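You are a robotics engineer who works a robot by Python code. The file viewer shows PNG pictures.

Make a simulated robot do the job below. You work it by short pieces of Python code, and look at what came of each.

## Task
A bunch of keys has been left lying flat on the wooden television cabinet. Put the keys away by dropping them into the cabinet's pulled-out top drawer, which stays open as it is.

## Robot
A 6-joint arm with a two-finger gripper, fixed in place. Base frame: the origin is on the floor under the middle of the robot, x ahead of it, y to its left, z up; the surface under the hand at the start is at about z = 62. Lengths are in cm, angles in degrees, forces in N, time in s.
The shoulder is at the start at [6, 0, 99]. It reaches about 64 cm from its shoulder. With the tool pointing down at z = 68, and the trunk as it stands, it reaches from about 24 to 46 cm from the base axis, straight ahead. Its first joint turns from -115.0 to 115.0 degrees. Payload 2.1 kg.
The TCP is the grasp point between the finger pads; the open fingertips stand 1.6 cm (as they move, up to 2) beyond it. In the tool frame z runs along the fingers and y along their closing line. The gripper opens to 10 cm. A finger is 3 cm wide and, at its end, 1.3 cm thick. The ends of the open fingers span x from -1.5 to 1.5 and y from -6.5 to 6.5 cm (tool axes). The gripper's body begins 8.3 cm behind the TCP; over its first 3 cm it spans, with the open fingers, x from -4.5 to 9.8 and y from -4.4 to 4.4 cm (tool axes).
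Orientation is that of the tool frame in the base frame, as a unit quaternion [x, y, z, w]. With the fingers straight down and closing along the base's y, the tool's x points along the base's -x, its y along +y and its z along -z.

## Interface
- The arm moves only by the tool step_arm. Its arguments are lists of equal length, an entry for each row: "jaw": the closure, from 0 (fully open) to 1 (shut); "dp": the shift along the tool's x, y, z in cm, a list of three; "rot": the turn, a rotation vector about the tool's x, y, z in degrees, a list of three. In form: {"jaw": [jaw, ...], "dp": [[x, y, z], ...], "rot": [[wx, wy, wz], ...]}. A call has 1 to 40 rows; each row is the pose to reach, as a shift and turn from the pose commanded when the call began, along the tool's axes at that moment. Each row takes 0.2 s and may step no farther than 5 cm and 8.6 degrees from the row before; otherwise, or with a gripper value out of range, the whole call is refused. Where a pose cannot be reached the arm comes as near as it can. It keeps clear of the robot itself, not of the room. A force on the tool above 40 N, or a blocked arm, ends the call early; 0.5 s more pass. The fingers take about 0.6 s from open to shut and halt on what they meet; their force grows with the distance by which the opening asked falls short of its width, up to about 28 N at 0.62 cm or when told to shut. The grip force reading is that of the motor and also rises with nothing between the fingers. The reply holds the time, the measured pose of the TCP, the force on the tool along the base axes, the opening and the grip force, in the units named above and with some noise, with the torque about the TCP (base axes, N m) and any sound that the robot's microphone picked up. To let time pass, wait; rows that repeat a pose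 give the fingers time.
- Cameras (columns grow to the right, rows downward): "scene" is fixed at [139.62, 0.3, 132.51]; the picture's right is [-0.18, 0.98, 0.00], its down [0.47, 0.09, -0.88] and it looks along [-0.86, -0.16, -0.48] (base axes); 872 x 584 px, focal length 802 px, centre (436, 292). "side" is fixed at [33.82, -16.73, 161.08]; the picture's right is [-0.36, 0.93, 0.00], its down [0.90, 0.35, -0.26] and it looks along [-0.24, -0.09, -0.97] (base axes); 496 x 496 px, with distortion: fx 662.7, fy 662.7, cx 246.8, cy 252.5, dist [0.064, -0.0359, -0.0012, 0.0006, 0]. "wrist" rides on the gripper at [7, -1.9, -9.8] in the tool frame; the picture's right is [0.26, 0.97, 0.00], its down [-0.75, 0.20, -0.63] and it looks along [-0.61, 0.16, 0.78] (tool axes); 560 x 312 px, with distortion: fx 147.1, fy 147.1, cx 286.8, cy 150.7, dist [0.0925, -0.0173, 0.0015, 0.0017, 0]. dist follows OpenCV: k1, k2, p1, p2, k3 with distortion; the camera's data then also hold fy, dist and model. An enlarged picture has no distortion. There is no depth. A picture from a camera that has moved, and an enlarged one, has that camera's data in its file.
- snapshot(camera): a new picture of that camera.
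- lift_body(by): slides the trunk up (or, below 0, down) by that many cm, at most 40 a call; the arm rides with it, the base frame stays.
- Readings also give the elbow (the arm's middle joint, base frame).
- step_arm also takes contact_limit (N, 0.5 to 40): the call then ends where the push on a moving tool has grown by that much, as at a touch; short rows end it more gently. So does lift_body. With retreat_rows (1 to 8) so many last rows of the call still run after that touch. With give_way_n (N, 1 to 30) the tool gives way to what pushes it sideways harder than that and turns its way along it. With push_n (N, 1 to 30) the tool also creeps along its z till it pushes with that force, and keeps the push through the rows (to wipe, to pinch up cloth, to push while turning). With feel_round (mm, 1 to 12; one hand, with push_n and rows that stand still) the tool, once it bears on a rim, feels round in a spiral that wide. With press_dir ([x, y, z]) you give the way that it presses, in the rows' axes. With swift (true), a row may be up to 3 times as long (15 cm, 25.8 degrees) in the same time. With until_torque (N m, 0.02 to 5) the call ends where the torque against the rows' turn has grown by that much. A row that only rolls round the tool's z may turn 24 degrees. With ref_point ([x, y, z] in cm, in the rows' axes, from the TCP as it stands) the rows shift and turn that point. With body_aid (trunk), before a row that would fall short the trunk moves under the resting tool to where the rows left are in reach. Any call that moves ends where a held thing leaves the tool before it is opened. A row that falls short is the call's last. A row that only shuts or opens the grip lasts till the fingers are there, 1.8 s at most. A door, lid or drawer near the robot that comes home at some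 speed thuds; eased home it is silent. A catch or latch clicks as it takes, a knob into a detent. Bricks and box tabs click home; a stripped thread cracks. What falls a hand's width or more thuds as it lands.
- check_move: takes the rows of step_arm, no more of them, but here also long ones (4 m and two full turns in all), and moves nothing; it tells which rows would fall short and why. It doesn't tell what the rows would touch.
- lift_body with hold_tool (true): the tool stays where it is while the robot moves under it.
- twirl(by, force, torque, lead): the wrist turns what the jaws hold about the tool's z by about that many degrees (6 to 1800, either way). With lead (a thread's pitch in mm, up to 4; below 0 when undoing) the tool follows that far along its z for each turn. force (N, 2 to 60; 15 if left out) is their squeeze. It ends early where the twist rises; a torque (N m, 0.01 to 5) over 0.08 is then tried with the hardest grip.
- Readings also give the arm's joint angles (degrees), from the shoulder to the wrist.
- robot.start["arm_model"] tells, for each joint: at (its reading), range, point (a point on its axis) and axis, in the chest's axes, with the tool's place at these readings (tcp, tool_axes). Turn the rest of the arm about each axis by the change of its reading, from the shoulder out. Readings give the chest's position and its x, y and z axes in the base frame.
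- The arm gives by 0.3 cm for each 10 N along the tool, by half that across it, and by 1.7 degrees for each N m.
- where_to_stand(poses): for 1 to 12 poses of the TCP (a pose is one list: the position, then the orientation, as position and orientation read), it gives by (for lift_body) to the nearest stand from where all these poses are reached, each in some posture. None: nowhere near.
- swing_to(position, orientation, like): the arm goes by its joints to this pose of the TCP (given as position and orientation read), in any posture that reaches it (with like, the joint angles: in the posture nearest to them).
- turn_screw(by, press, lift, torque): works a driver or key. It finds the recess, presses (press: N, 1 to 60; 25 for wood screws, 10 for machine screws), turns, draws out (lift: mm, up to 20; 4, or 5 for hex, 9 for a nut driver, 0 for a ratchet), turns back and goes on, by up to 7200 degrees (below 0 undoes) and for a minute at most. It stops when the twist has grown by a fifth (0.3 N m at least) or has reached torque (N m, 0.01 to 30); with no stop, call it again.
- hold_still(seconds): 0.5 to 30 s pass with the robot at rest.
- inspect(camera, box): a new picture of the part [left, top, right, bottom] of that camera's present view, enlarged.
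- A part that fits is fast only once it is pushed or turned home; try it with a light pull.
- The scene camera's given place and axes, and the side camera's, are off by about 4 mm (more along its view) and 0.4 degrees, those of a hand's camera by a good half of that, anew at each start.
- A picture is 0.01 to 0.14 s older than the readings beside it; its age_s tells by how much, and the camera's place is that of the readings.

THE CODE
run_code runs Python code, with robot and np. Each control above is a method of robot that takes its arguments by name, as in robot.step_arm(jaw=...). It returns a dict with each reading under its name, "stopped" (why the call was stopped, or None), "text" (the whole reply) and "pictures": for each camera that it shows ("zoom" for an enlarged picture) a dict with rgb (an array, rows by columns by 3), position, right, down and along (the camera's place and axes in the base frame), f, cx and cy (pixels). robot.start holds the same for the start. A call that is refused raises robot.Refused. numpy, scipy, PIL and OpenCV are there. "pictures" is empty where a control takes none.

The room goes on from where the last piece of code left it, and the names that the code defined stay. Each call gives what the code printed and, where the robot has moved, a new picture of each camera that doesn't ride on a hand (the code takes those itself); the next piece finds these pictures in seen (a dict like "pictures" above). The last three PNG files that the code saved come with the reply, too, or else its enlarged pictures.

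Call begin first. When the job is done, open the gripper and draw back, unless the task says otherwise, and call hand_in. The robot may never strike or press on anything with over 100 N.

Request:
begin()

```text
The code runs in /workdir/runs/start0.
time_s: 0.0
position: [21.51, -27.39, 83.7]
orientation: [0.0, 1.0, 0.0, 0.0]
wrist_force: [0.1, 0.2, 0.1]
moment: [0.01, 0.0, 0.0]
opening: 10.01
grip_force: 0.0
joint angles: [60.4, 31.4, 0.0, 97.5, 0.0, 51.2, -60.4]
elbow: [12.84, -12.27, 115.9]
trunk travel left (down, up): [-62.5, 36.5]
chest position: [-0.05, 0.04, 98.93]
chest axes: [[1.0, -0.0002, 0.0], [0.0002, 1.0, 0.0], [0.0, 0.0, 1.0]]
at 0 s; pictures: scene, side
```

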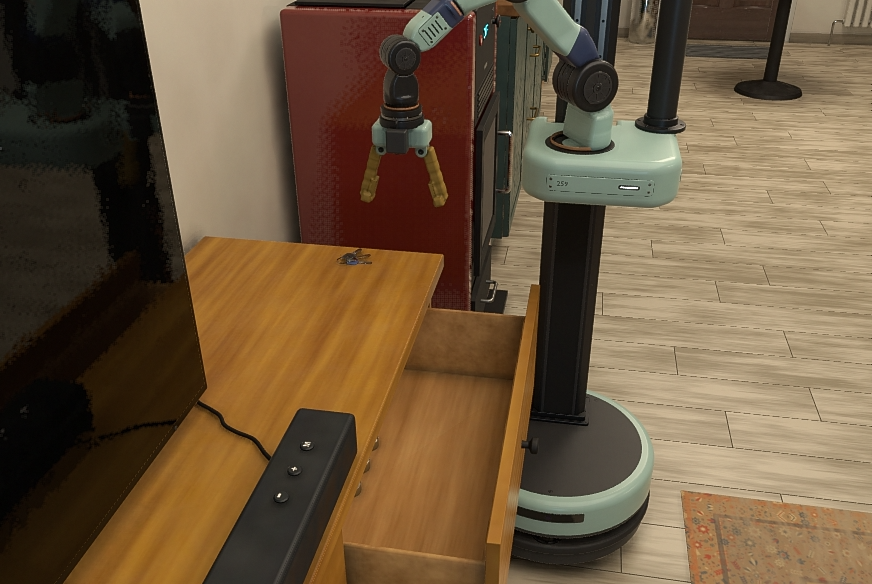

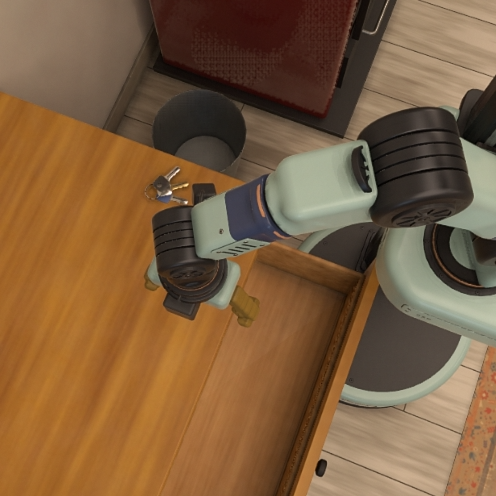

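```python
import numpy as np, cv2
from PIL import Image
print(robot.start.keys())
print(robot.start['arm_model'])
for k,v in robot.start['pictures'].items():
    print(k,{a:b for a,b in v.items() if a!='rgb'})
def save(p,name,scale=1):
    im=Image.fromarray(p['rgb'])
    if scale!=1: im=im.resize((int(im.width*scale),int(im.height*scale)),Image.LANCZOS)
    im.save(name)
r=robot.inspect(camera='side',box=[125,145,215,235]); z1=r['pictures']['zoom']; save(z1,'z1.png')
r=robot.inspect(camera='scene',box=[310,225,400,290]); z2=r['pictures']['zoom']; save(z2,'z2.png')
r=robot.snapshot(camera='wrist'); w=r['pictures']['wrist']; save(w,'w.png',2)
for p in (z1,z2,w): print(p['rgb'].shape,{a:b for a,b in p.items() if a!='rgb'})
```

```text
dict_keys(['stopped', 'text', 'time_s', 'position', 'orientation', 'wrist_force', 'moment', 'opening', 'grip_force', 'joint angles', 'elbow', 'trunk travel left (down, up)', 'chest position', 'chest axes', 'pictures', 'arm_model'])
{'at': [60.38, 31.35, 0.0, 97.46, 0.0, 51.18, -60.37], 'range': [[-112.0, 112.0], [-18.0, 155.0], [0.0, 0.0], [2.0, 147.0], [-164.0, 164.0], [-115.0, 115.0], [-172.0, 172.0]], 'point': [[6.0, 0.0, -10.0], [6.0, 0.0, 0.0], [7.69, -2.96, 5.6], [12.88, -12.11, 17.09], [16.3, -18.11, 15.39], [21.58, -27.4, 6.79], [21.58, -27.4, -0.21]], 'axis': [[0.0, 0.0, -1.0], [0.8693, 0.4942, 0.0], [0.0, 0.0, 0.0], [0.8693, 0.4942, 0.0], [0.3851, -0.6773, -0.6268], [0.8693, 0.4943, 0.0], [0.0, 0.0, -1.0]], 'slides': [False, False, False, False, False, False, False], 'tcp': [21.58, -27.4, -15.21], 'tool_axes': [[-1.0, 0.0001, 0.0], [0.0001, 1.0, 0.0], [0.0, 0.0, -1.0]]}
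scene {'position': array([139.62,   0.3 , 132.51]), 'right': array([-0.1822,  0.9833,  0.    ]), 'down': array([ 0.4726,  0.0876, -0.8769]), 'along': array([-0.8622, -0.1598, -0.4807]), 'f': 802.3, 'cx': 436.0, 'cy': 292.0, 'age_s': 0.034}
wrist {'position': array([ 14.64, -29.26,  93.59]), 'right': array([-2.563e-01,  9.667e-01,  3.000e-04]), 'down': array([0.7509, 0.1988, 0.6299]), 'along': array([ 0.6087,  0.1616, -0.7767]), 'f': 147.1, 'cx': 286.8, 'cy': 150.7, 'fy': 147.1, 'dist': array([ 0.0925, -0.0173,  0.0015,  0.0017,  0.    ]), 'model': 'radial', 'age_s': 0.017}
side {'position': array([ 33.82, -16.73, 161.08]), 'right': array([-0.362 ,  0.9322,  0.    ]), 'down': array([ 0.9004,  0.3497, -0.2588]), 'along': array([-0.2413, -0.0937, -0.9659]), 'f': 662.7, 'cx': 246.8, 'cy': 252.5, 'fy': 662.7, 'dist': array([ 0.064 , -0.0359, -0.0012,  0.0006,  0.    ]), 'model': 'radial', 'age_s': 0.04}
(496, 496, 3) {'position': array([ 33.82, -16.73, 161.08]), 'right': array([-0.362 ,  0.9322,  0.    ]), 'down': array([ 0.9004,  0.3497, -0.2588]), 'along': array([-0.2413, -0.0937, -0.9659]), 'f': 3660.0, 'cx': 671.3, 'cy': 592.2, 'age_s': 0.04}
(584, 872, 3) {'position': array([139.62,   0.3 , 132.51]), 'right': array([-0.1822,  0.9833,  0.    ]), 'down': array([ 0.4726,  0.0876, -0.8769]), 'along': array([-0.8622, -0.1598, -0.4807]), 'f': 7208.0, 'cx': 1163.8, 'cy': 602.0, 'age_s': 0.034}
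(312, 560, 3) {'position': array([ 14.64, -29.26,  93.59]), 'right': array([-2.563e-01,  9.667e-01,  3.000e-04]), 'down': array([0.7509, 0.1988, 0.6299]), 'along': array([ 0.6087,  0.1616, -0.7767]), 'f': 147.1, 'cx': 286.8, 'cy': 150.7, 'fy': 147.1, 'dist': array([ 0.0925, -0.0173,  0.0015,  0.0017,  0.    ]), 'model': 'radial', 'age_s': 0.017}
at 0 s; pictures: z1.png, z2.png, w.png
```

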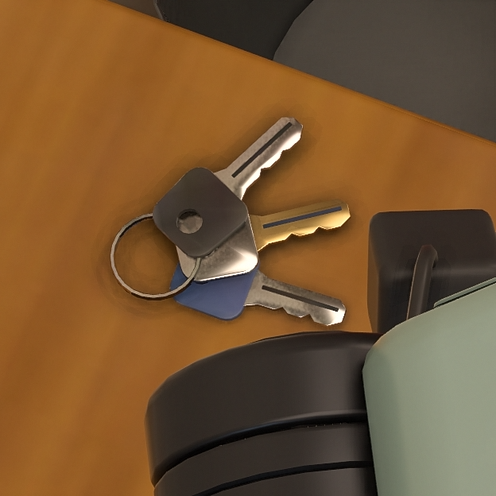

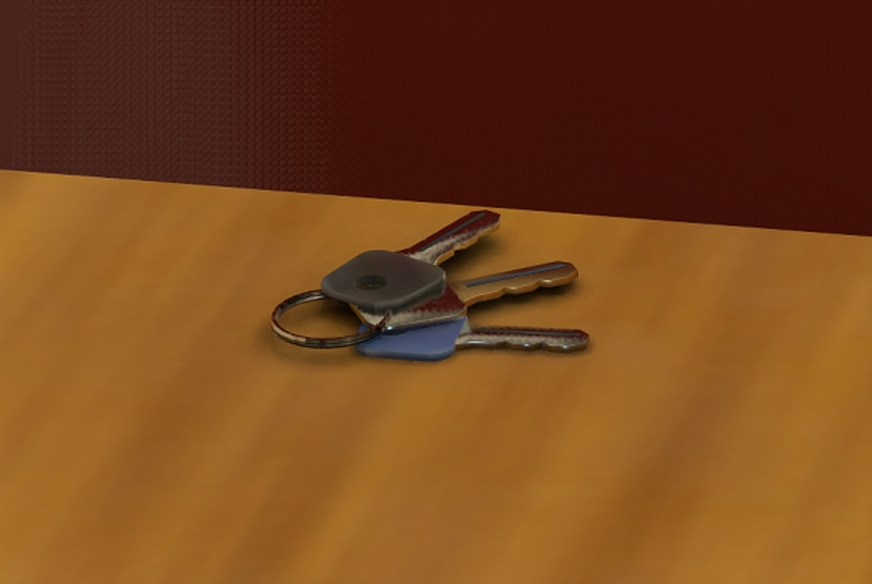

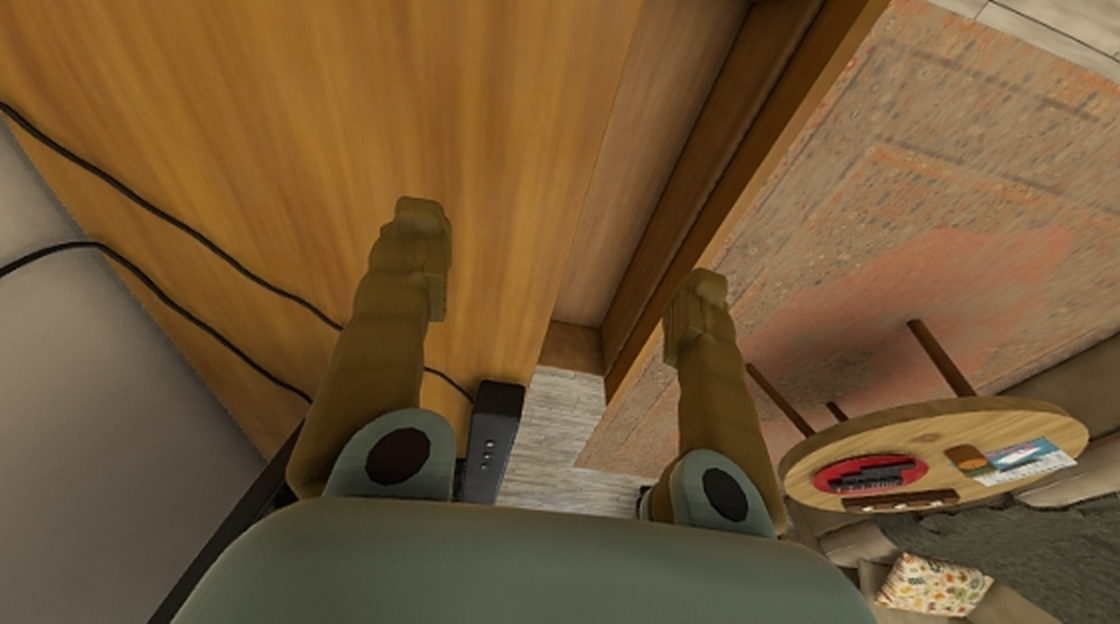

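```python
from scipy.spatial.transform import Rotation as R
def ray(p,u,v):
    if p.get('dist') is not None:
        K=np.array([[p['f'],0,p['cx']],[0,p.get('fy',p['f']),p['cy']],[0,0,1]])
        x,y=cv2.undistortPoints(np.array([[[u,v]]],float),K,np.array(p['dist']))[0,0]
    else:
        x,y=(u-p['cx'])/p['f'],(v-p['cy'])/p['f']
    d=np.array(p['along'])+x*np.array(p['right'])+y*np.array(p['down'])
    return np.array(p['position']),d/np.linalg.norm(d)
def onz(p,u,v,z):
    o,d=ray(p,u,v); return o+d*(z-o[2])/d[2]
def tri(*obs):
    A=np.zeros((3,3));b=np.zeros(3)
    rs=[ray(*o) for o in obs]
    for o,d in rs:
        M=np.eye(3)-np.outer(d,d);A+=M;b+=M@o
    x=np.linalg.solve(A,b)
    return x,[round(float(np.linalg.norm(np.cross(x-o,d))),2) for o,d in rs]
def proj(p,X):
    X=np.array(X,float)-np.array(p['position'])
    c=np.array([X@p['right'],X@p['down'],X@p['along']])
    K=np.array([[p['f'],0,p['cx']],[0,p.get('fy',p['f']),p['cy']],[0,0,1]])
    d=np.array(p['dist']) if p.get('dist') is not None else np.zeros(5)
    return cv2.projectPoints(c[None],np.zeros(3),np.zeros(3),K,d)[0][0,0]
np.set_printoptions(precision=2,suppress=True)
for n,a,b in [('hole',(190,221),(370,283)),('tip1',(296,124),(493,214)),('tip2',(349,212),(575,269)),('tip3',(344,314),(588,338)),('ringL',(111,256),(273,318)),('blue corner',(232,319),(445,357))]:
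    print(n,*tri((z1,*a),(z2,*b)), onz(z1,*a,62.3), onz(z2,*b,62.3))
S=robot.start['pictures']['scene'];D=robot.start['pictures']['side']
for n,a in [('top corner front',(443,255)),('top back corner',(205,237)),('front edge',(400,385)),('front edge',(310,580))]:
    print(n,onz(S,*a,62))
for n,a in [('edge',(0,93)),('edge',(150,146)),('front',(200,390)),('front',(163,490))]:
    print(n,onz(D,*a,62))
print('drawer front corner',tri((S,535,285),(D,375,262)))
print('drawer inner top corner',tri((S,524,317),(D,360,275)))
print('drawer floor corner',tri((S,513,379),(D,346,295)))
print('knob',tri((S,535,446),(D,321,467)))
r=robot.inspect(camera='side',box=[150,200,446,496]); z3=r['pictures']['zoom']; save(z3,'z3.png',2)
r=robot.inspect(camera='scene',box=[280,230,620,584]); z4=r['pictures']['zoom']; save(z4,'z4.png',1)
```

```text
hole [  4.07 -42.69  63.13] [0.27, 0.27] [  3.86 -43.2   62.3 ] [  2.49 -42.91  62.3 ]
tip1 [  0.25 -40.99  63.14] [0.3, 0.3] [  0.   -41.51  62.3 ] [ -1.4  -41.17  62.3 ]
tip2 [  2.1  -38.63  62.88] [0.29, 0.29] [  1.95 -39.04  62.3 ] [  0.99 -38.65  62.3 ]
tip3 [  4.93 -37.61  62.67] [0.29, 0.29] [  4.86 -37.99  62.3 ] [  4.24 -37.51  62.3 ]
ringL [  5.81 -44.39  62.99] [0.29, 0.29] [  5.66 -44.88  62.3 ] [  4.55 -44.51  62.3 ]
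blue corner [  6.19 -40.5   62.59] [0.33, 0.33] [  6.16 -40.91  62.3 ] [  5.69 -40.32  62.3 ]
top corner front [ -2.21 -24.57  62.  ]
top back corner [ -1.56 -74.96  62.  ]
front edge [ 42.85 -23.16  62.  ]
front edge [ 80.77 -24.77  62.  ]
edge [ -1.46 -73.74  62.  ]
edge [ -1.85 -47.33  62.  ]
front [ 30.97 -25.18  62.  ]
front [ 45.49 -24.81  62.  ]
drawer front corner (array([ 2.43, -6.46, 59.36]), [0.71, 0.71])
drawer inner top corner (array([ 3.47, -7.79, 52.71]), [0.37, 0.37])
drawer floor corner (array([ 4.2 , -8.54, 38.45]), [0.3, 0.3])
knob (array([34.66, -2.96, 46.63]), [0.41, 0.41])
at 0 s; pictures: z3.png, z4.png
```

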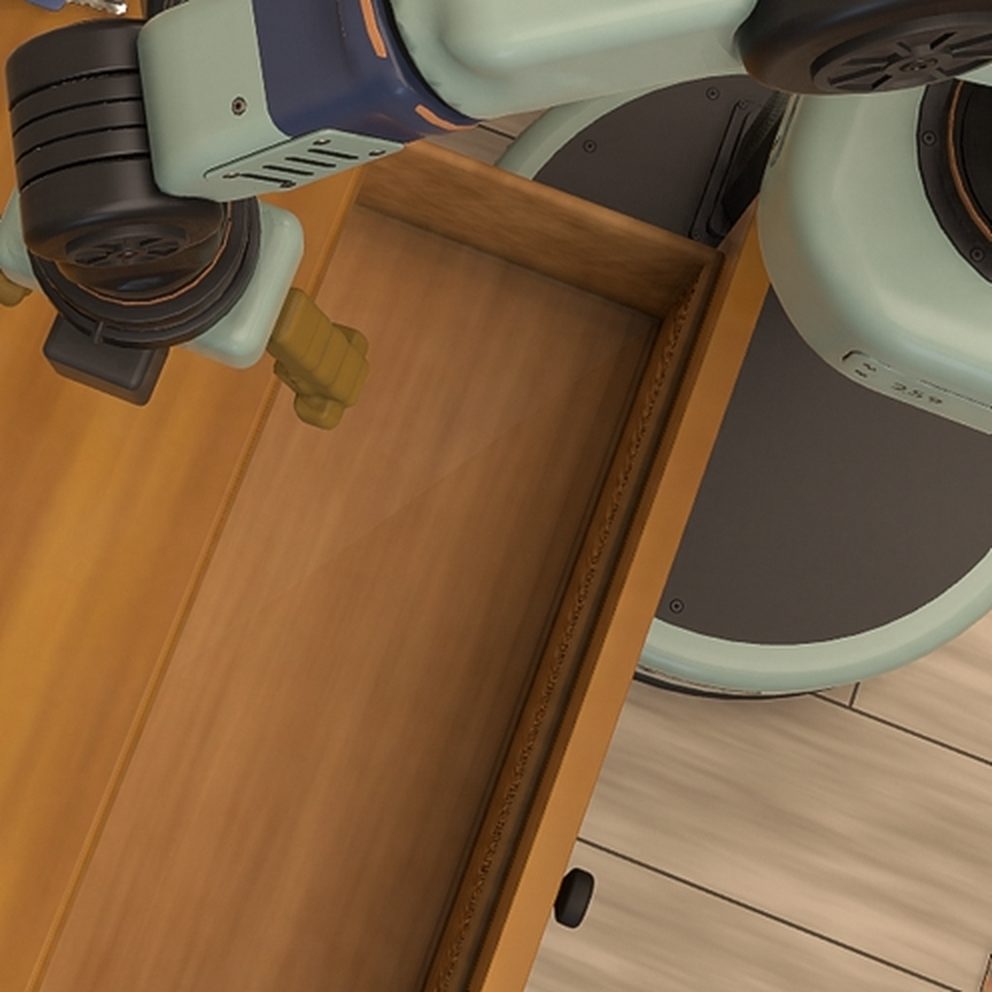

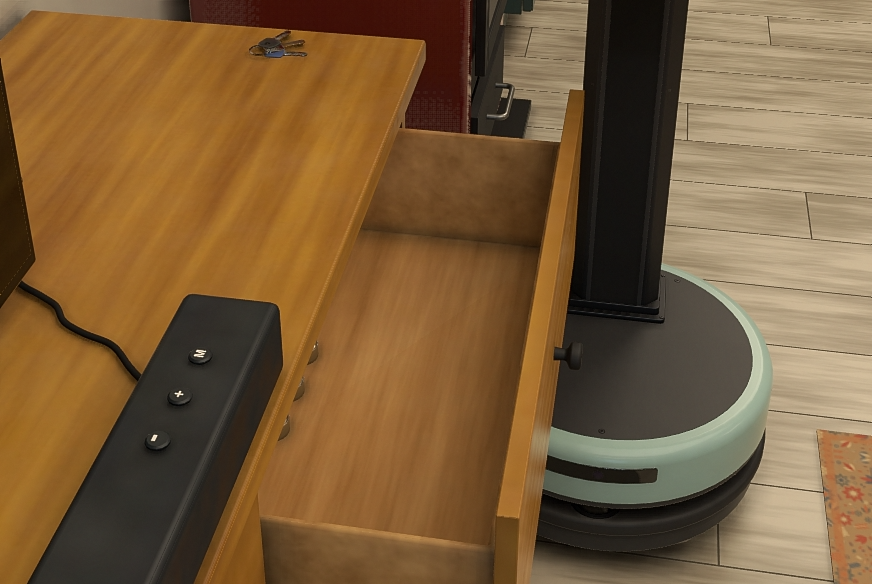

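```python
cur=dict(robot.start); JAW=0.0
def Rdown(yaw):  # yaw about base z from the start orientation
    return R.from_euler('z',yaw,degrees=True)*R.from_quat([0,1,0,0])
def rows_to(pos,rot=None,step=2.5,astep=6,jaw=None,hold=0):
    p0=np.array(cur['position']);R0=R.from_quat(cur['orientation'])
    rot=R0 if rot is None else rot
    dp=R0.inv().apply(np.array(pos,float)-p0); rv=np.degrees((R0.inv()*rot).as_rotvec())
    n=int(max(1,np.ceil(np.linalg.norm(dp)/step),np.ceil(np.linalg.norm(rv)/astep)))
    j=JAW if jaw is None else jaw
    ts=[(i+1)/n for i in range(n)]+[1]*hold
    return dict(jaw=[j]*len(ts),dp=[(dp*t).tolist() for t in ts],rot=[(rv*t).tolist() for t in ts])
def show(r):
    print({k:r.get(k) for k in ['stopped','time_s','position','orientation','wrist_force','moment','opening','grip_force','joint angles','elbow','chest position']})
    for l in r['text'].splitlines():
        if 'sound' in l.lower() or 'hear' in l.lower(): print(l)
def go(pos,rot=None,step=2.5,astep=6,jaw=None,hold=0,**kw):
    global cur,JAW
    rows=rows_to(pos,rot,step,astep,jaw,hold)
    r=robot.step_arm(**rows,**kw); cur=r
    if jaw is not None: JAW=jaw
    show(r); return r
def chk(pos,rot=None,**k):
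    print(robot.check_move(**rows_to(pos,rot,**k))['text'])
r=robot.inspect(camera='scene',box=[330,420,410,510]); save(r['pictures']['zoom'],'zc.png')
YAW=-57
chk([5,-42,74],Rdown(YAW))
print(robot.where_to_stand(poses=[[4.7,-42,63.8]+Rdown(YAW).as_quat().tolist()])['text'])
for xx in (25,30,35,40):
  print(xx,robot.where_to_stand(poses=[[xx,-16,43]+Rdown(90).as_quat().tolist(),[xx,-16,70]+Rdown(90).as_quat().tolist()])['text'])
```

```text
every row is in reach
by: None
25 by: -20.0
30 by: -20.0
35 by: -20.0
40 by: -20.0
at 0 s; pictures: scene, side, zc.png
```

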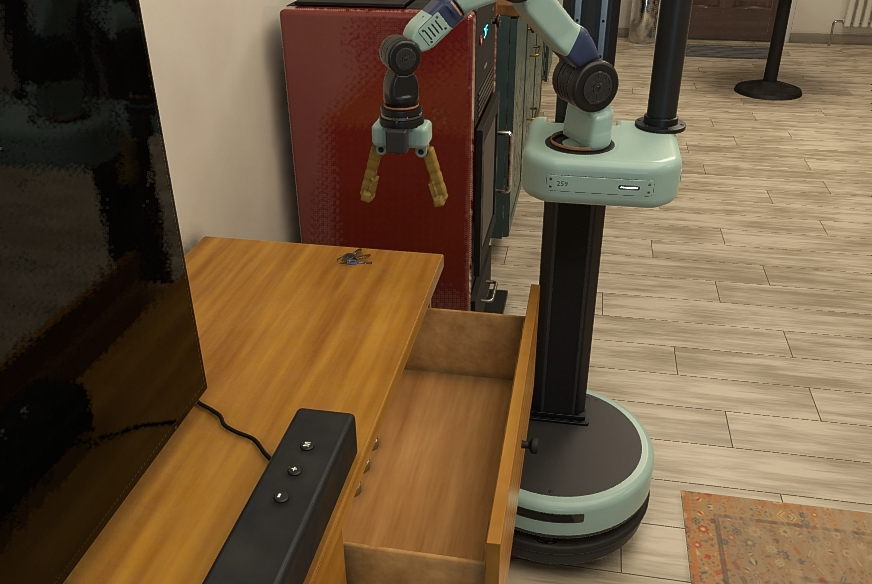

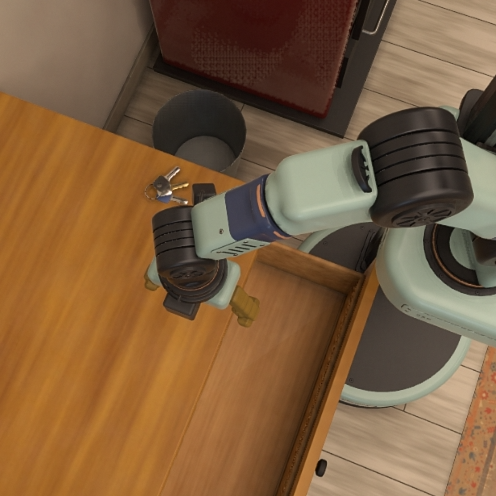

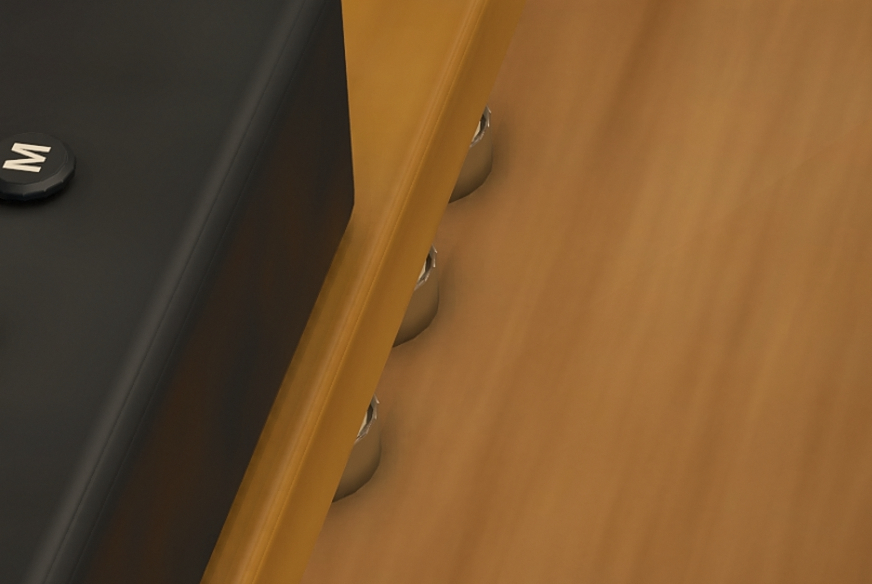

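```python
for z in (70,66,64,63.5):
    print(z); chk([4.7,-42,z],Rdown(YAW))
print(robot.where_to_stand(poses=[[4.7,-42,63.8]+Rdown(YAW).as_quat().tolist()]))
print(robot.where_to_stand(poses=[[4.7,-42,74]+Rdown(YAW).as_quat().tolist()]))
print(robot.where_to_stand(poses=[[21.5,-27.4,83.7,0,1,0,0]]))
for a in [(376,442),(368,466),(359,489)]: print(onz(S,*a,39.5))
```

```text
70
every row is in reach
66
would fall short: row 12 (row 12: the arm is stretched; short by 1.3 cm and 2.0 degrees; the last pose is in reach with the trunk moved by -5.0 cm; with body_aid the robot looks for a place from which the rows are in reach)
64
would fall short: row 12 (row 12: the arm is stretched; short by 2.2 cm and 4.0 degrees; the last pose is in reach with the trunk moved by -10.0 cm; with body_aid the robot looks for a place from which the rows are in reach)
63.5
would fall short: row 13 (row 13: the arm is stretched; short by 2.4 cm and 4.0 degrees; the last pose is in reach with the trunk moved by -10.0 cm; with body_aid the robot looks for a place from which the rows are in reach)
{'stopped': None, 'text': 'by: None', 'by': None, 'pictures': {}}
{'stopped': None, 'text': 'by: None', 'by': None, 'pictures': {}}
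{'stopped': None, 'text': 'by: 0.0', 'by': 0.0, 'pictures': {}}
[ 29.94 -31.    39.5 ]
[ 36.44 -30.77  39.5 ]
[ 42.25 -30.79  39.5 ]
at 0 s; pictures: scene, side
```

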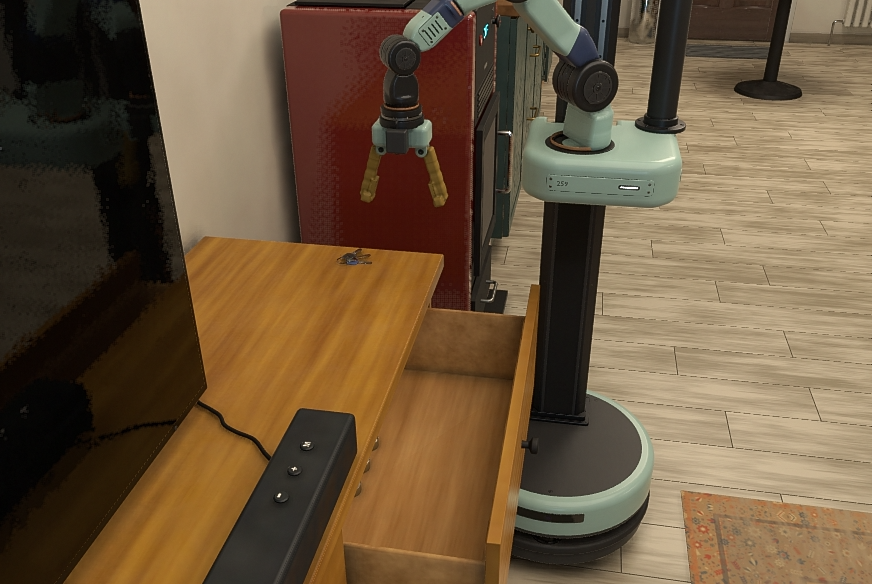

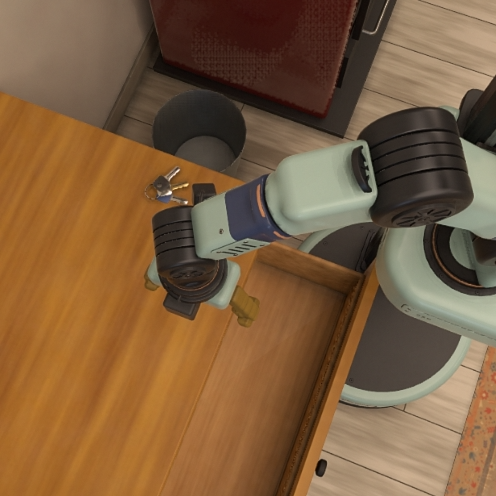

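```python
r=robot.inspect(camera='scene',box=[490,100,720,320]); z5=r['pictures']['zoom']; save(z5,'z5.png')
r=robot.inspect(camera='side',box=[340,220,496,376]); z6=r['pictures']['zoom']; save(z6,'z6.png',1.5)
x,e=tri((S,562,184),(D,421,316)); print(x,e)
for v in (200,205,208):
    o,d=ray(S,600,v); 
    for xx in (x[0],x[0]-2): print(v,o+d*(xx-o[0])/d[0])
```

```text
[14.54 -2.28 84.9 ] [0.34, 0.34]
200 [14.54  4.39 82.65]
200 [12.54  4.45 81.85]
205 [14.54  4.47 81.78]
205 [12.54  4.54 80.97]
208 [14.54  4.52 81.25]
208 [12.54  4.59 80.43]
at 0 s; pictures: z5.png, z6.png
```

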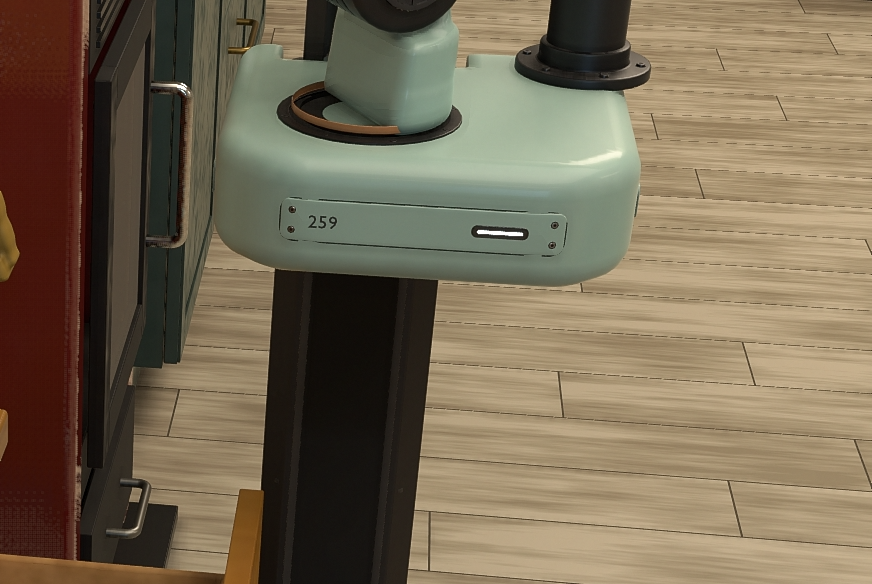

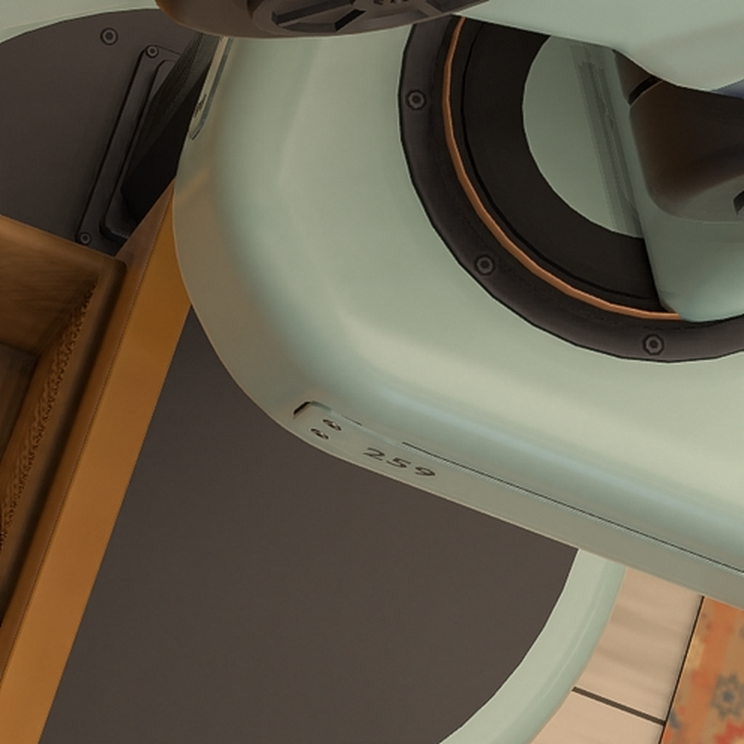

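```python
r=robot.lift_body(by=-10); cur=r; show(r)
chk([4.7,-42,72],Rdown(YAW))
r=go([4.7,-42,72],Rdown(YAW),step=2,astep=5,hold=2)
w1=robot.snapshot(camera='wrist')['pictures']['wrist']; save(w1,'w.png',2)
print(proj(w1,[4.07,-42.69,63.13]))
```

```text
{'stopped': None, 'time_s': 1.8, 'position': [21.57, -27.3, 73.84], 'orientation': [0.0, 1.0, 0.0, 0.0], 'wrist_force': [-0.2, 0.8, -0.4], 'moment': [0.03, 0.0, 0.02], 'opening': 10.01, 'grip_force': 0.2, 'joint angles': [60.4, 31.6, 0.0, 97.7, 0.0, 50.6, -60.4], 'elbow': [12.78, -12.03, 106.11], 'chest position': [0.08, -0.05, 89.28]}
every row is in reach
{'stopped': None, 'time_s': 4.8, 'position': [4.59, -41.93, 71.98], 'orientation': [0.475, 0.88, 0.001, 0.001], 'wrist_force': [-0.5, 0.7, -0.7], 'moment': [-0.01, -0.02, -0.03], 'opening': 10.01, 'grip_force': 0.0, 'joint angles': [92.0, 73.3, 0.0, 21.5, 0.1, 85.3, -35.3], 'elbow': [4.83, -21.86, 92.67], 'chest position': [0.08, -0.05, 89.28]}
[281.17 104.51]
at 5 s; pictures: scene, side, w.png
```

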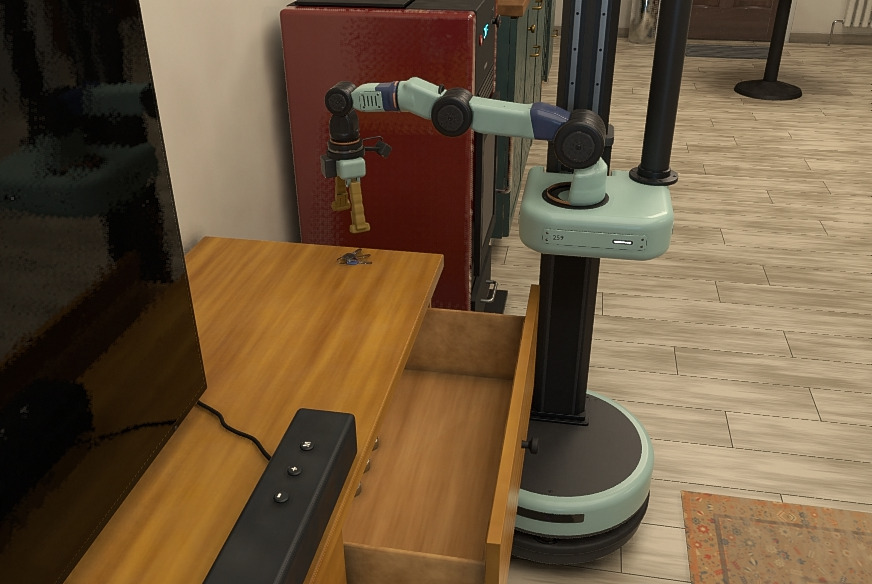

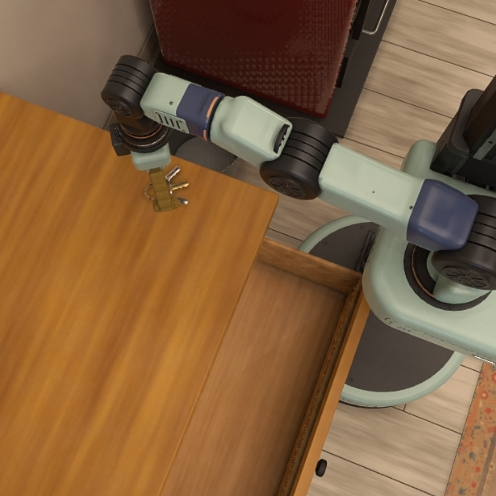

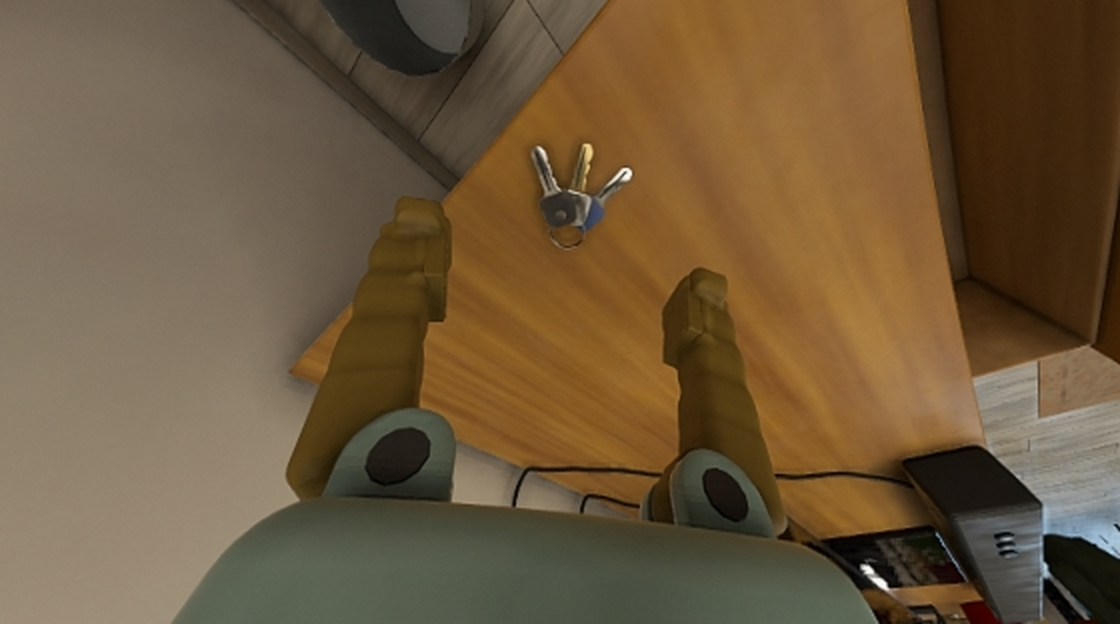

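```python
wa=robot.inspect(camera='wrist',box=[240,60,340,135])['pictures']['zoom']; save(wa,'wa.png',2)
r=robot.lift_body(by=-3); cur=r; show(r)
r=go([4.7,-42,67.5],Rdown(YAW),step=1,jaw=0.3,hold=3)
wb=robot.inspect(camera='wrist',box=[230,65,360,165])['pictures']['zoom']; save(wb,'wb.png',2)
w2=robot.snapshot(camera='wrist')['pictures']['wrist']; save(w2,'w.png',2)
for p in (wa,wb): print(p['rgb'].shape,{a:b for a,b in p.items() if a!='rgb'})
```

```text
{'stopped': None, 'time_s': 5.9, 'position': [4.62, -42.03, 68.93], 'orientation': [0.479, 0.878, 0.002, 0.001], 'wrist_force': [0.0, -0.4, -0.3], 'moment': [0.02, 0.0, 0.02], 'opening': 10.01, 'grip_force': 0.0, 'joint angles': [92.0, 73.1, 0.0, 21.7, 0.1, 85.3, -34.8], 'elbow': [5.45, -21.83, 89.68], 'chest position': [-0.01, -0.09, 86.27]}
{'stopped': None, 'time_s': 6.9, 'position': [4.65, -41.94, 67.56], 'orientation': [0.475, 0.88, -0.002, -0.003], 'wrist_force': [-0.7, 0.0, 0.2], 'moment': [0.0, 0.04, 0.0], 'opening': 7.02, 'grip_force': 0.1, 'joint angles': [91.6, 71.4, 0.0, 29.4, -0.4, 79.2, -34.9], 'elbow': [5.29, -21.68, 90.15], 'chest position': [-0.0, -0.09, 86.27]}
(312, 560, 3) {'position': array([ -1.  , -37.24,  81.73]), 'right': array([0.67, 0.75, 0.  ]), 'down': array([ 0.58, -0.52,  0.63]), 'along': array([ 0.47, -0.42, -0.78]), 'f': 631.3, 'cx': 266.9, 'cy': 378.4, 'age_s': 0.044}
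(312, 560, 3) {'position': array([ -0.74, -37.28,  77.33]), 'right': array([ 0.67,  0.75, -0.  ]), 'down': array([ 0.58, -0.52,  0.63]), 'along': array([ 0.47, -0.42, -0.78]), 'f': 468.7, 'cx': 255.5, 'cy': 266.1, 'age_s': 0.047}
at 7 s; pictures: scene, side, wa.png, wb.png, w.png
```

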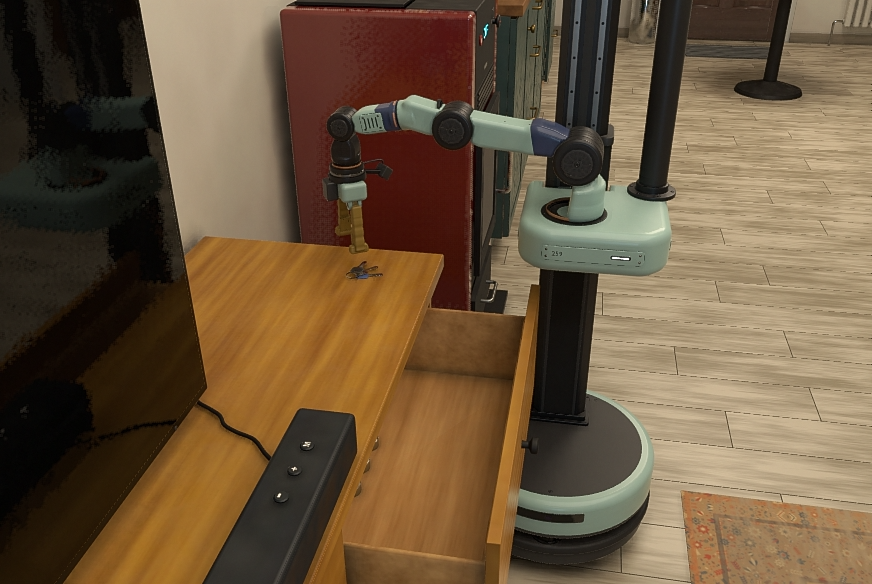

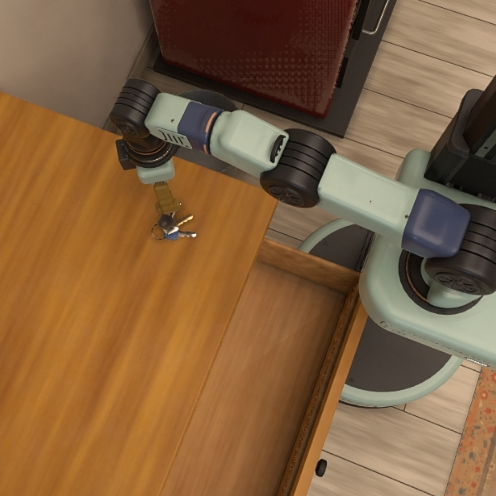

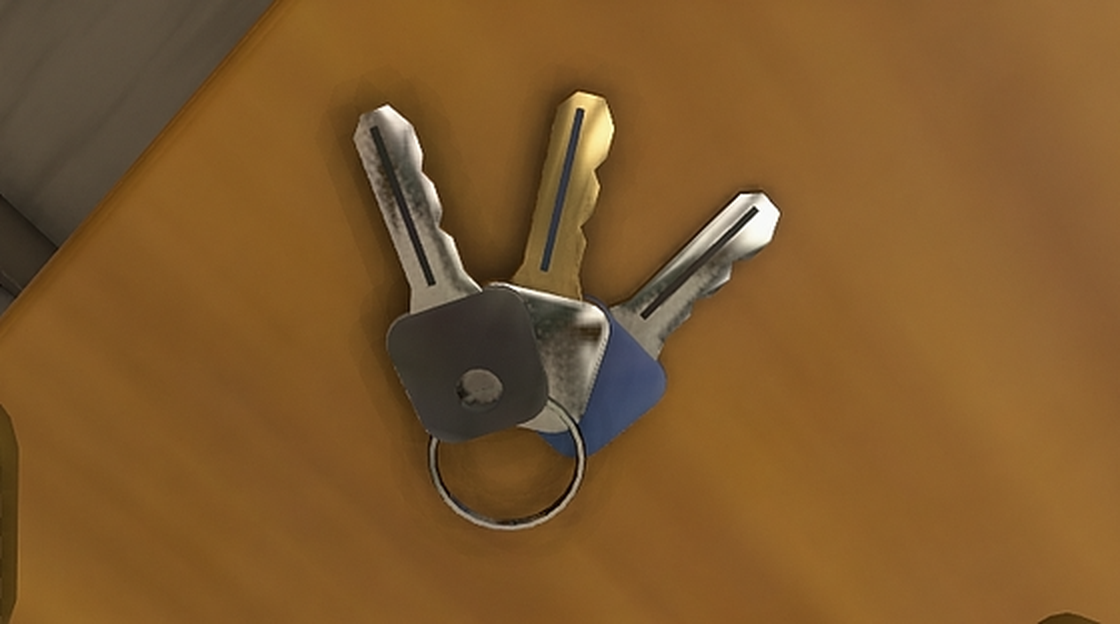

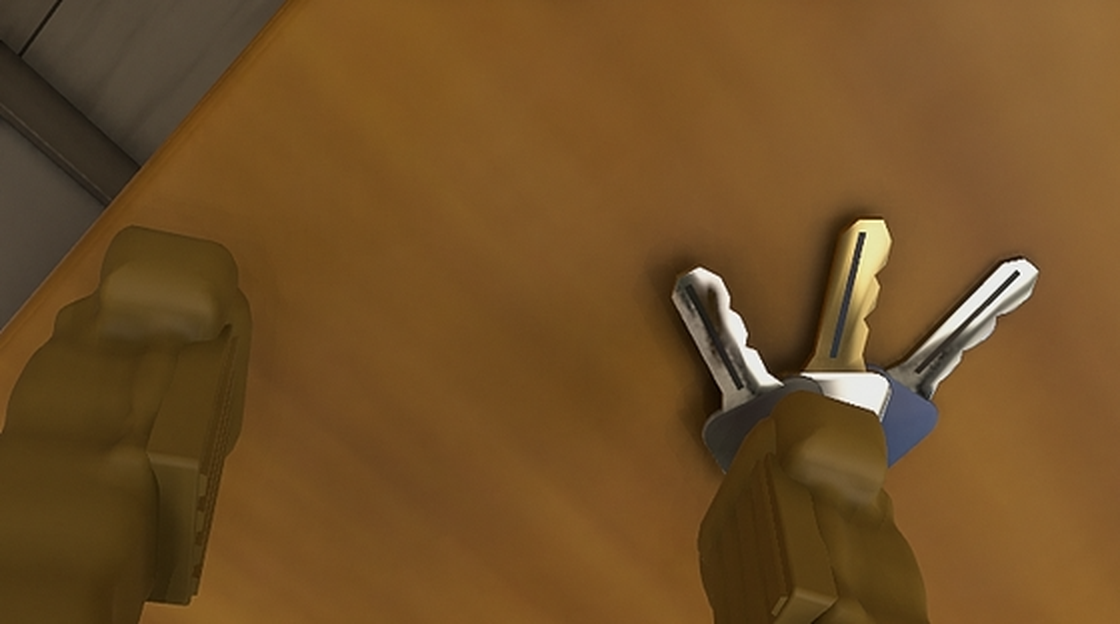

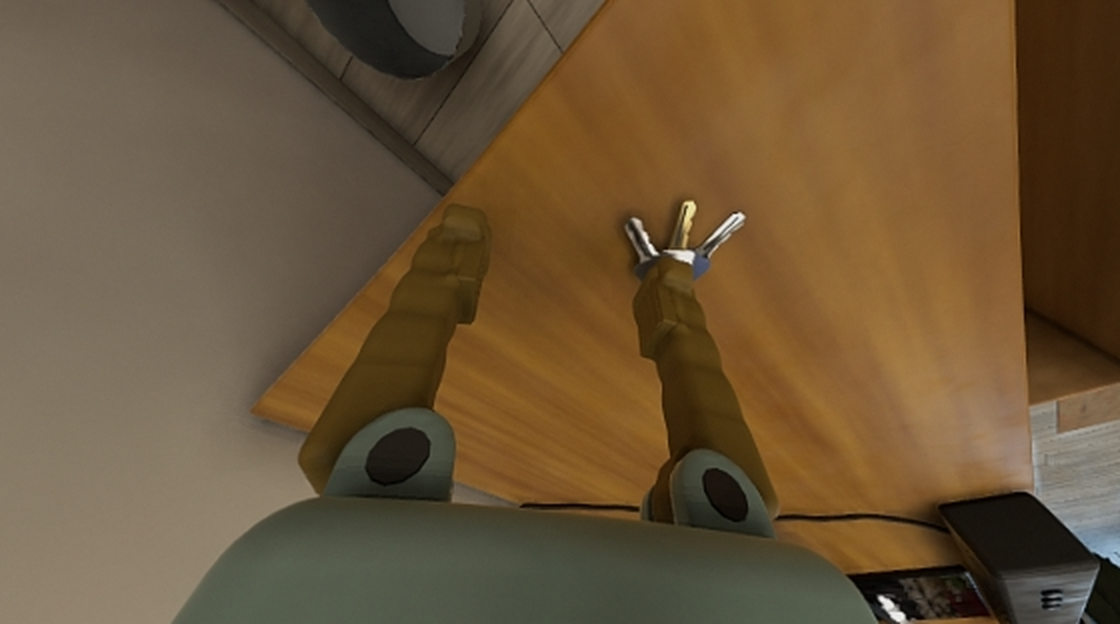

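```python
r=go([6,-41,73],Rdown(YAW),step=1.5,hold=2)
wa=robot.inspect(camera='wrist',box=[270,70,370,150])['pictures']['zoom']
r=robot.hold_still(seconds=2); show(r); print(r['text'])
wb=robot.inspect(camera='wrist',box=[270,70,370,150])['pictures']['zoom']; save(wb,'wb.png',2)
print('diff',np.abs(wa['rgb'].astype(int)-wb['rgb']).mean())
z1=robot.inspect(camera='side',box=[130,180,220,270])['pictures']['zoom']; save(z1,'z1.png')
z2=robot.inspect(camera='scene',box=[320,240,410,305])['pictures']['zoom']; save(z2,'z2.png')
```

```text
{'stopped': None, 'time_s': 8.4, 'position': [5.78, -41.04, 73.03], 'orientation': [0.479, 0.878, -0.001, 0.0], 'wrist_force': [0.0, 0.2, 0.2], 'moment': [-0.02, 0.02, 0.02], 'opening': 7.02, 'grip_force': 0.0, 'joint angles': [90.0, 61.3, 0.0, 34.4, 0.0, 84.2, -32.8], 'elbow': [6.16, -20.35, 94.04], 'chest position': [-0.0, -0.09, 86.27]}
{'stopped': None, 'time_s': 10.4, 'position': [5.78, -41.03, 73.02], 'orientation': [0.479, 0.878, -0.001, 0.0], 'wrist_force': [0.1, -0.2, -0.4], 'moment': [-0.03, -0.01, 0.01], 'opening': 7.02, 'grip_force': 0.0, 'joint angles': [90.0, 61.3, 0.0, 34.4, 0.1, 84.2, -32.8], 'elbow': [6.16, -20.35, 94.04], 'chest position': [-0.0, -0.09, 86.27]}
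time_s: 10.4
position: [5.78, -41.03, 73.02]
orientation: [0.479, 0.878, -0.001, 0.0]
wrist_force: [0.1, -0.2, -0.4]
mean force: [-0.03, 0.06, 0.09]
moment: [-0.03, -0.01, 0.01]
opening: 7.02
grip_force: 0.0
joint angles: [90.0, 61.3, 0.0, 34.4, 0.1, 84.2, -32.8]
elbow: [6.16, -20.35, 94.04]
trunk travel left (down, up): [-49.5, 49.5]
chest position: [-0.0, -0.09, 86.27]
chest axes: [[1.0, 0.0, 0.0], [0.0, 1.0, 0.0001], [0.0, -0.0001, 1.0]]
diff 4.190285409035409
at 10 s; pictures: scene, side, wb.png, z1.png, z2.png
```

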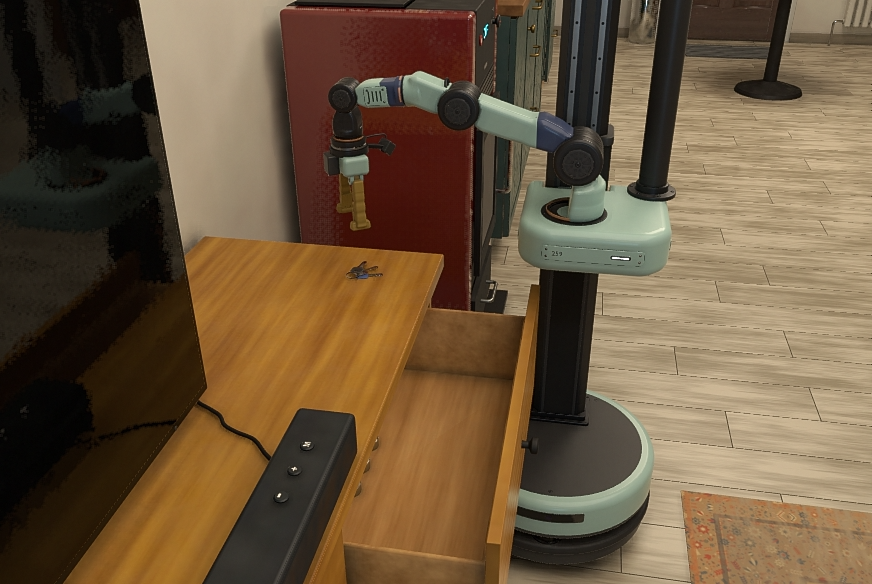

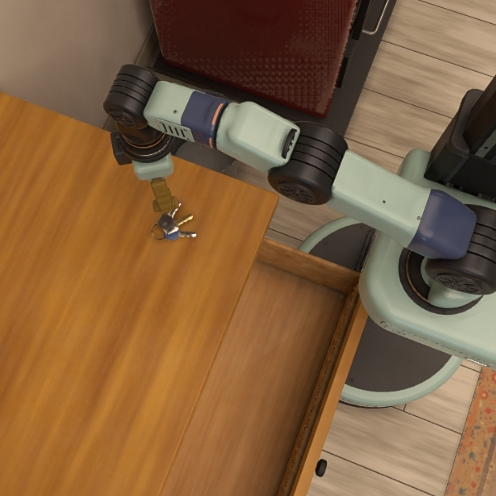

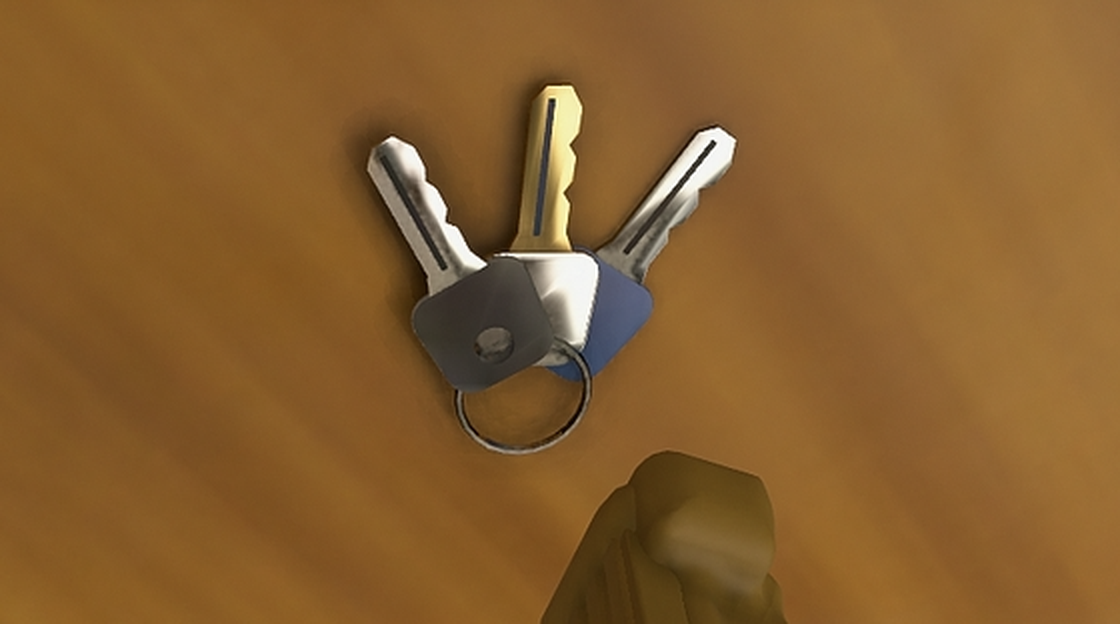

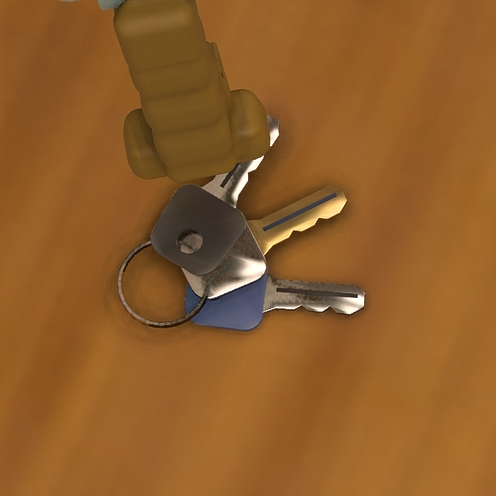

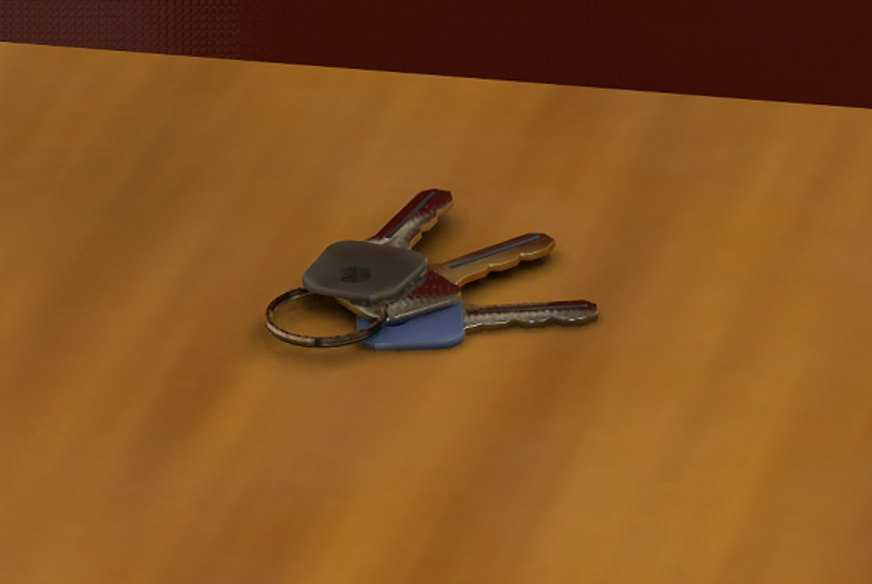

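```python
P={}
for n,a,b,c in [('hole',(190,241),(355,274),(493,344)),('tip2',(345,197),(553,241),(560,86)),('tip3',(365,299),(597,309),(728,131)),('blue corner',(258,326),(459,342),(653,304)),('dark corner',(183,186),(332,243),(413,315))]:
    c=(c[0]/2,c[1]/2)
    x,e=tri((z1,*a),(z2,*b),(wb,*c)); P[n]=x
    print(n,x,e,'| wrist on z',onz(wb,*c,x[2]), tri((z2,*b),(wb,*c)))
for n,c,z in [('darkL',(412,315),63.0),('blueR',(654,304),62.4),('gold base',(540,250),62.7),('gold tip',(558,86),62.7),('ring far',(520,453),62.7),('darkB',(465,391),63),('blueB',(580,380),62.4)]:
    P[n]=onz(wb,c[0]/2,c[1]/2,z); print(n,P[n])
d=P['blueR']-P['darkL'];print('width',np.linalg.norm(d[:2]),np.degrees(np.arctan2(d[1],d[0])),(P['blueR']+P['darkL'])/2)
d=P['gold tip']-P['gold base'];print(np.degrees(np.arctan2(d[1],d[0])))
```

```text
hole [  9.68 -39.57  63.22] [0.16, 0.4, 0.23] | wrist on z [  9.75 -39.8   63.22] (array([  9.67, -39.49,  63.21]), [0.32, 0.32])
tip2 [  6.89 -36.09  62.93] [0.15, 0.49, 0.36] | wrist on z [  7.04 -36.43  62.93] (array([  6.94, -36.02,  62.9 ]), [0.42, 0.42])
tip3 [  9.41 -34.47  62.71] [0.14, 0.45, 0.34] | wrist on z [  9.54 -34.78  62.71] (array([  9.46, -34.4 ,  62.68]), [0.39, 0.39])
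blue corner [ 11.2  -36.98  62.66] [0.13, 0.45, 0.33] | wrist on z [ 11.34 -37.3   62.66] (array([ 11.24, -36.92,  62.63]), [0.39, 0.39])
dark corner [  8.29 -40.38  63.19] [0.18, 0.32, 0.16] | wrist on z [  8.36 -40.53  63.19] (array([  8.31, -40.29,  63.18]), [0.24, 0.24])
darkL [  8.43 -40.59  63.  ]
blueR [ 11.49 -37.3   62.4 ]
gold base [  9.12 -38.23  62.7 ]
gold tip [  7.09 -36.46  62.7 ]
ring far [ 12.23 -40.89  62.7 ]
darkB [ 10.27 -40.8   63.  ]
blueB [ 11.86 -39.17  62.4 ]
width 4.487379467656081 47.049317477364674 [  9.96 -38.94  62.7 ]
138.83006306041284
at 10 s; pictures: none, as the robot has not moved
```

```python
YAW=-42; G=np.array([9.9,-38.9])
r=go([*G,72],Rdown(YAW),step=1.5,astep=4,hold=1)
r=go([*G,66.5],Rdown(YAW),step=1,hold=3)
wb=robot.inspect(camera='wrist',box=[220,65,360,175])['pictures']['zoom']
im=wb['rgb'].copy()
for n in ('darkL','blueR','gold tip','ring far'):
    u,v=proj(wb,P[n]); cv2.circle(im,(int(u),int(v)),3,(255,0,0),1)
Image.fromarray(im).resize((1120,624),Image.LANCZOS).save('wb.png')
z2=robot.inspect(camera='scene',box=[310,215,420,300])['pictures']['zoom']; save(z2,'z2.png')
```

```text
{'stopped': None, 'time_s': 11.6, 'position': [10.2, -38.96, 72.19], 'orientation': [0.357, 0.934, 0.0, 0.002], 'wrist_force': [-0.2, 0.8, -0.2], 'moment': [-0.02, -0.01, -0.01], 'opening': 7.02, 'grip_force': 0.1, 'joint angles': [84.0, 51.7, 0.0, 56.1, 0.1, 72.1, -42.3], 'elbow': [8.07, -19.07, 97.51], 'chest position': [-0.01, -0.09, 86.27]}
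{'stopped': None, 'time_s': 13.5, 'position': [9.9, -38.91, 66.18], 'orientation': [0.358, 0.934, 0.001, 0.001], 'wrist_force': [-0.7, 0.4, -0.1], 'moment': [-0.04, -0.01, 0.0], 'opening': 7.02, 'grip_force': 0.0, 'joint angles': [84.4, 57.3, 0.0, 61.9, 0.1, 60.8, -42.6], 'elbow': [7.76, -19.82, 95.43], 'chest position': [-0.0, -0.09, 86.27]}
at 14 s; pictures: scene, side, wb.png, z2.png
```

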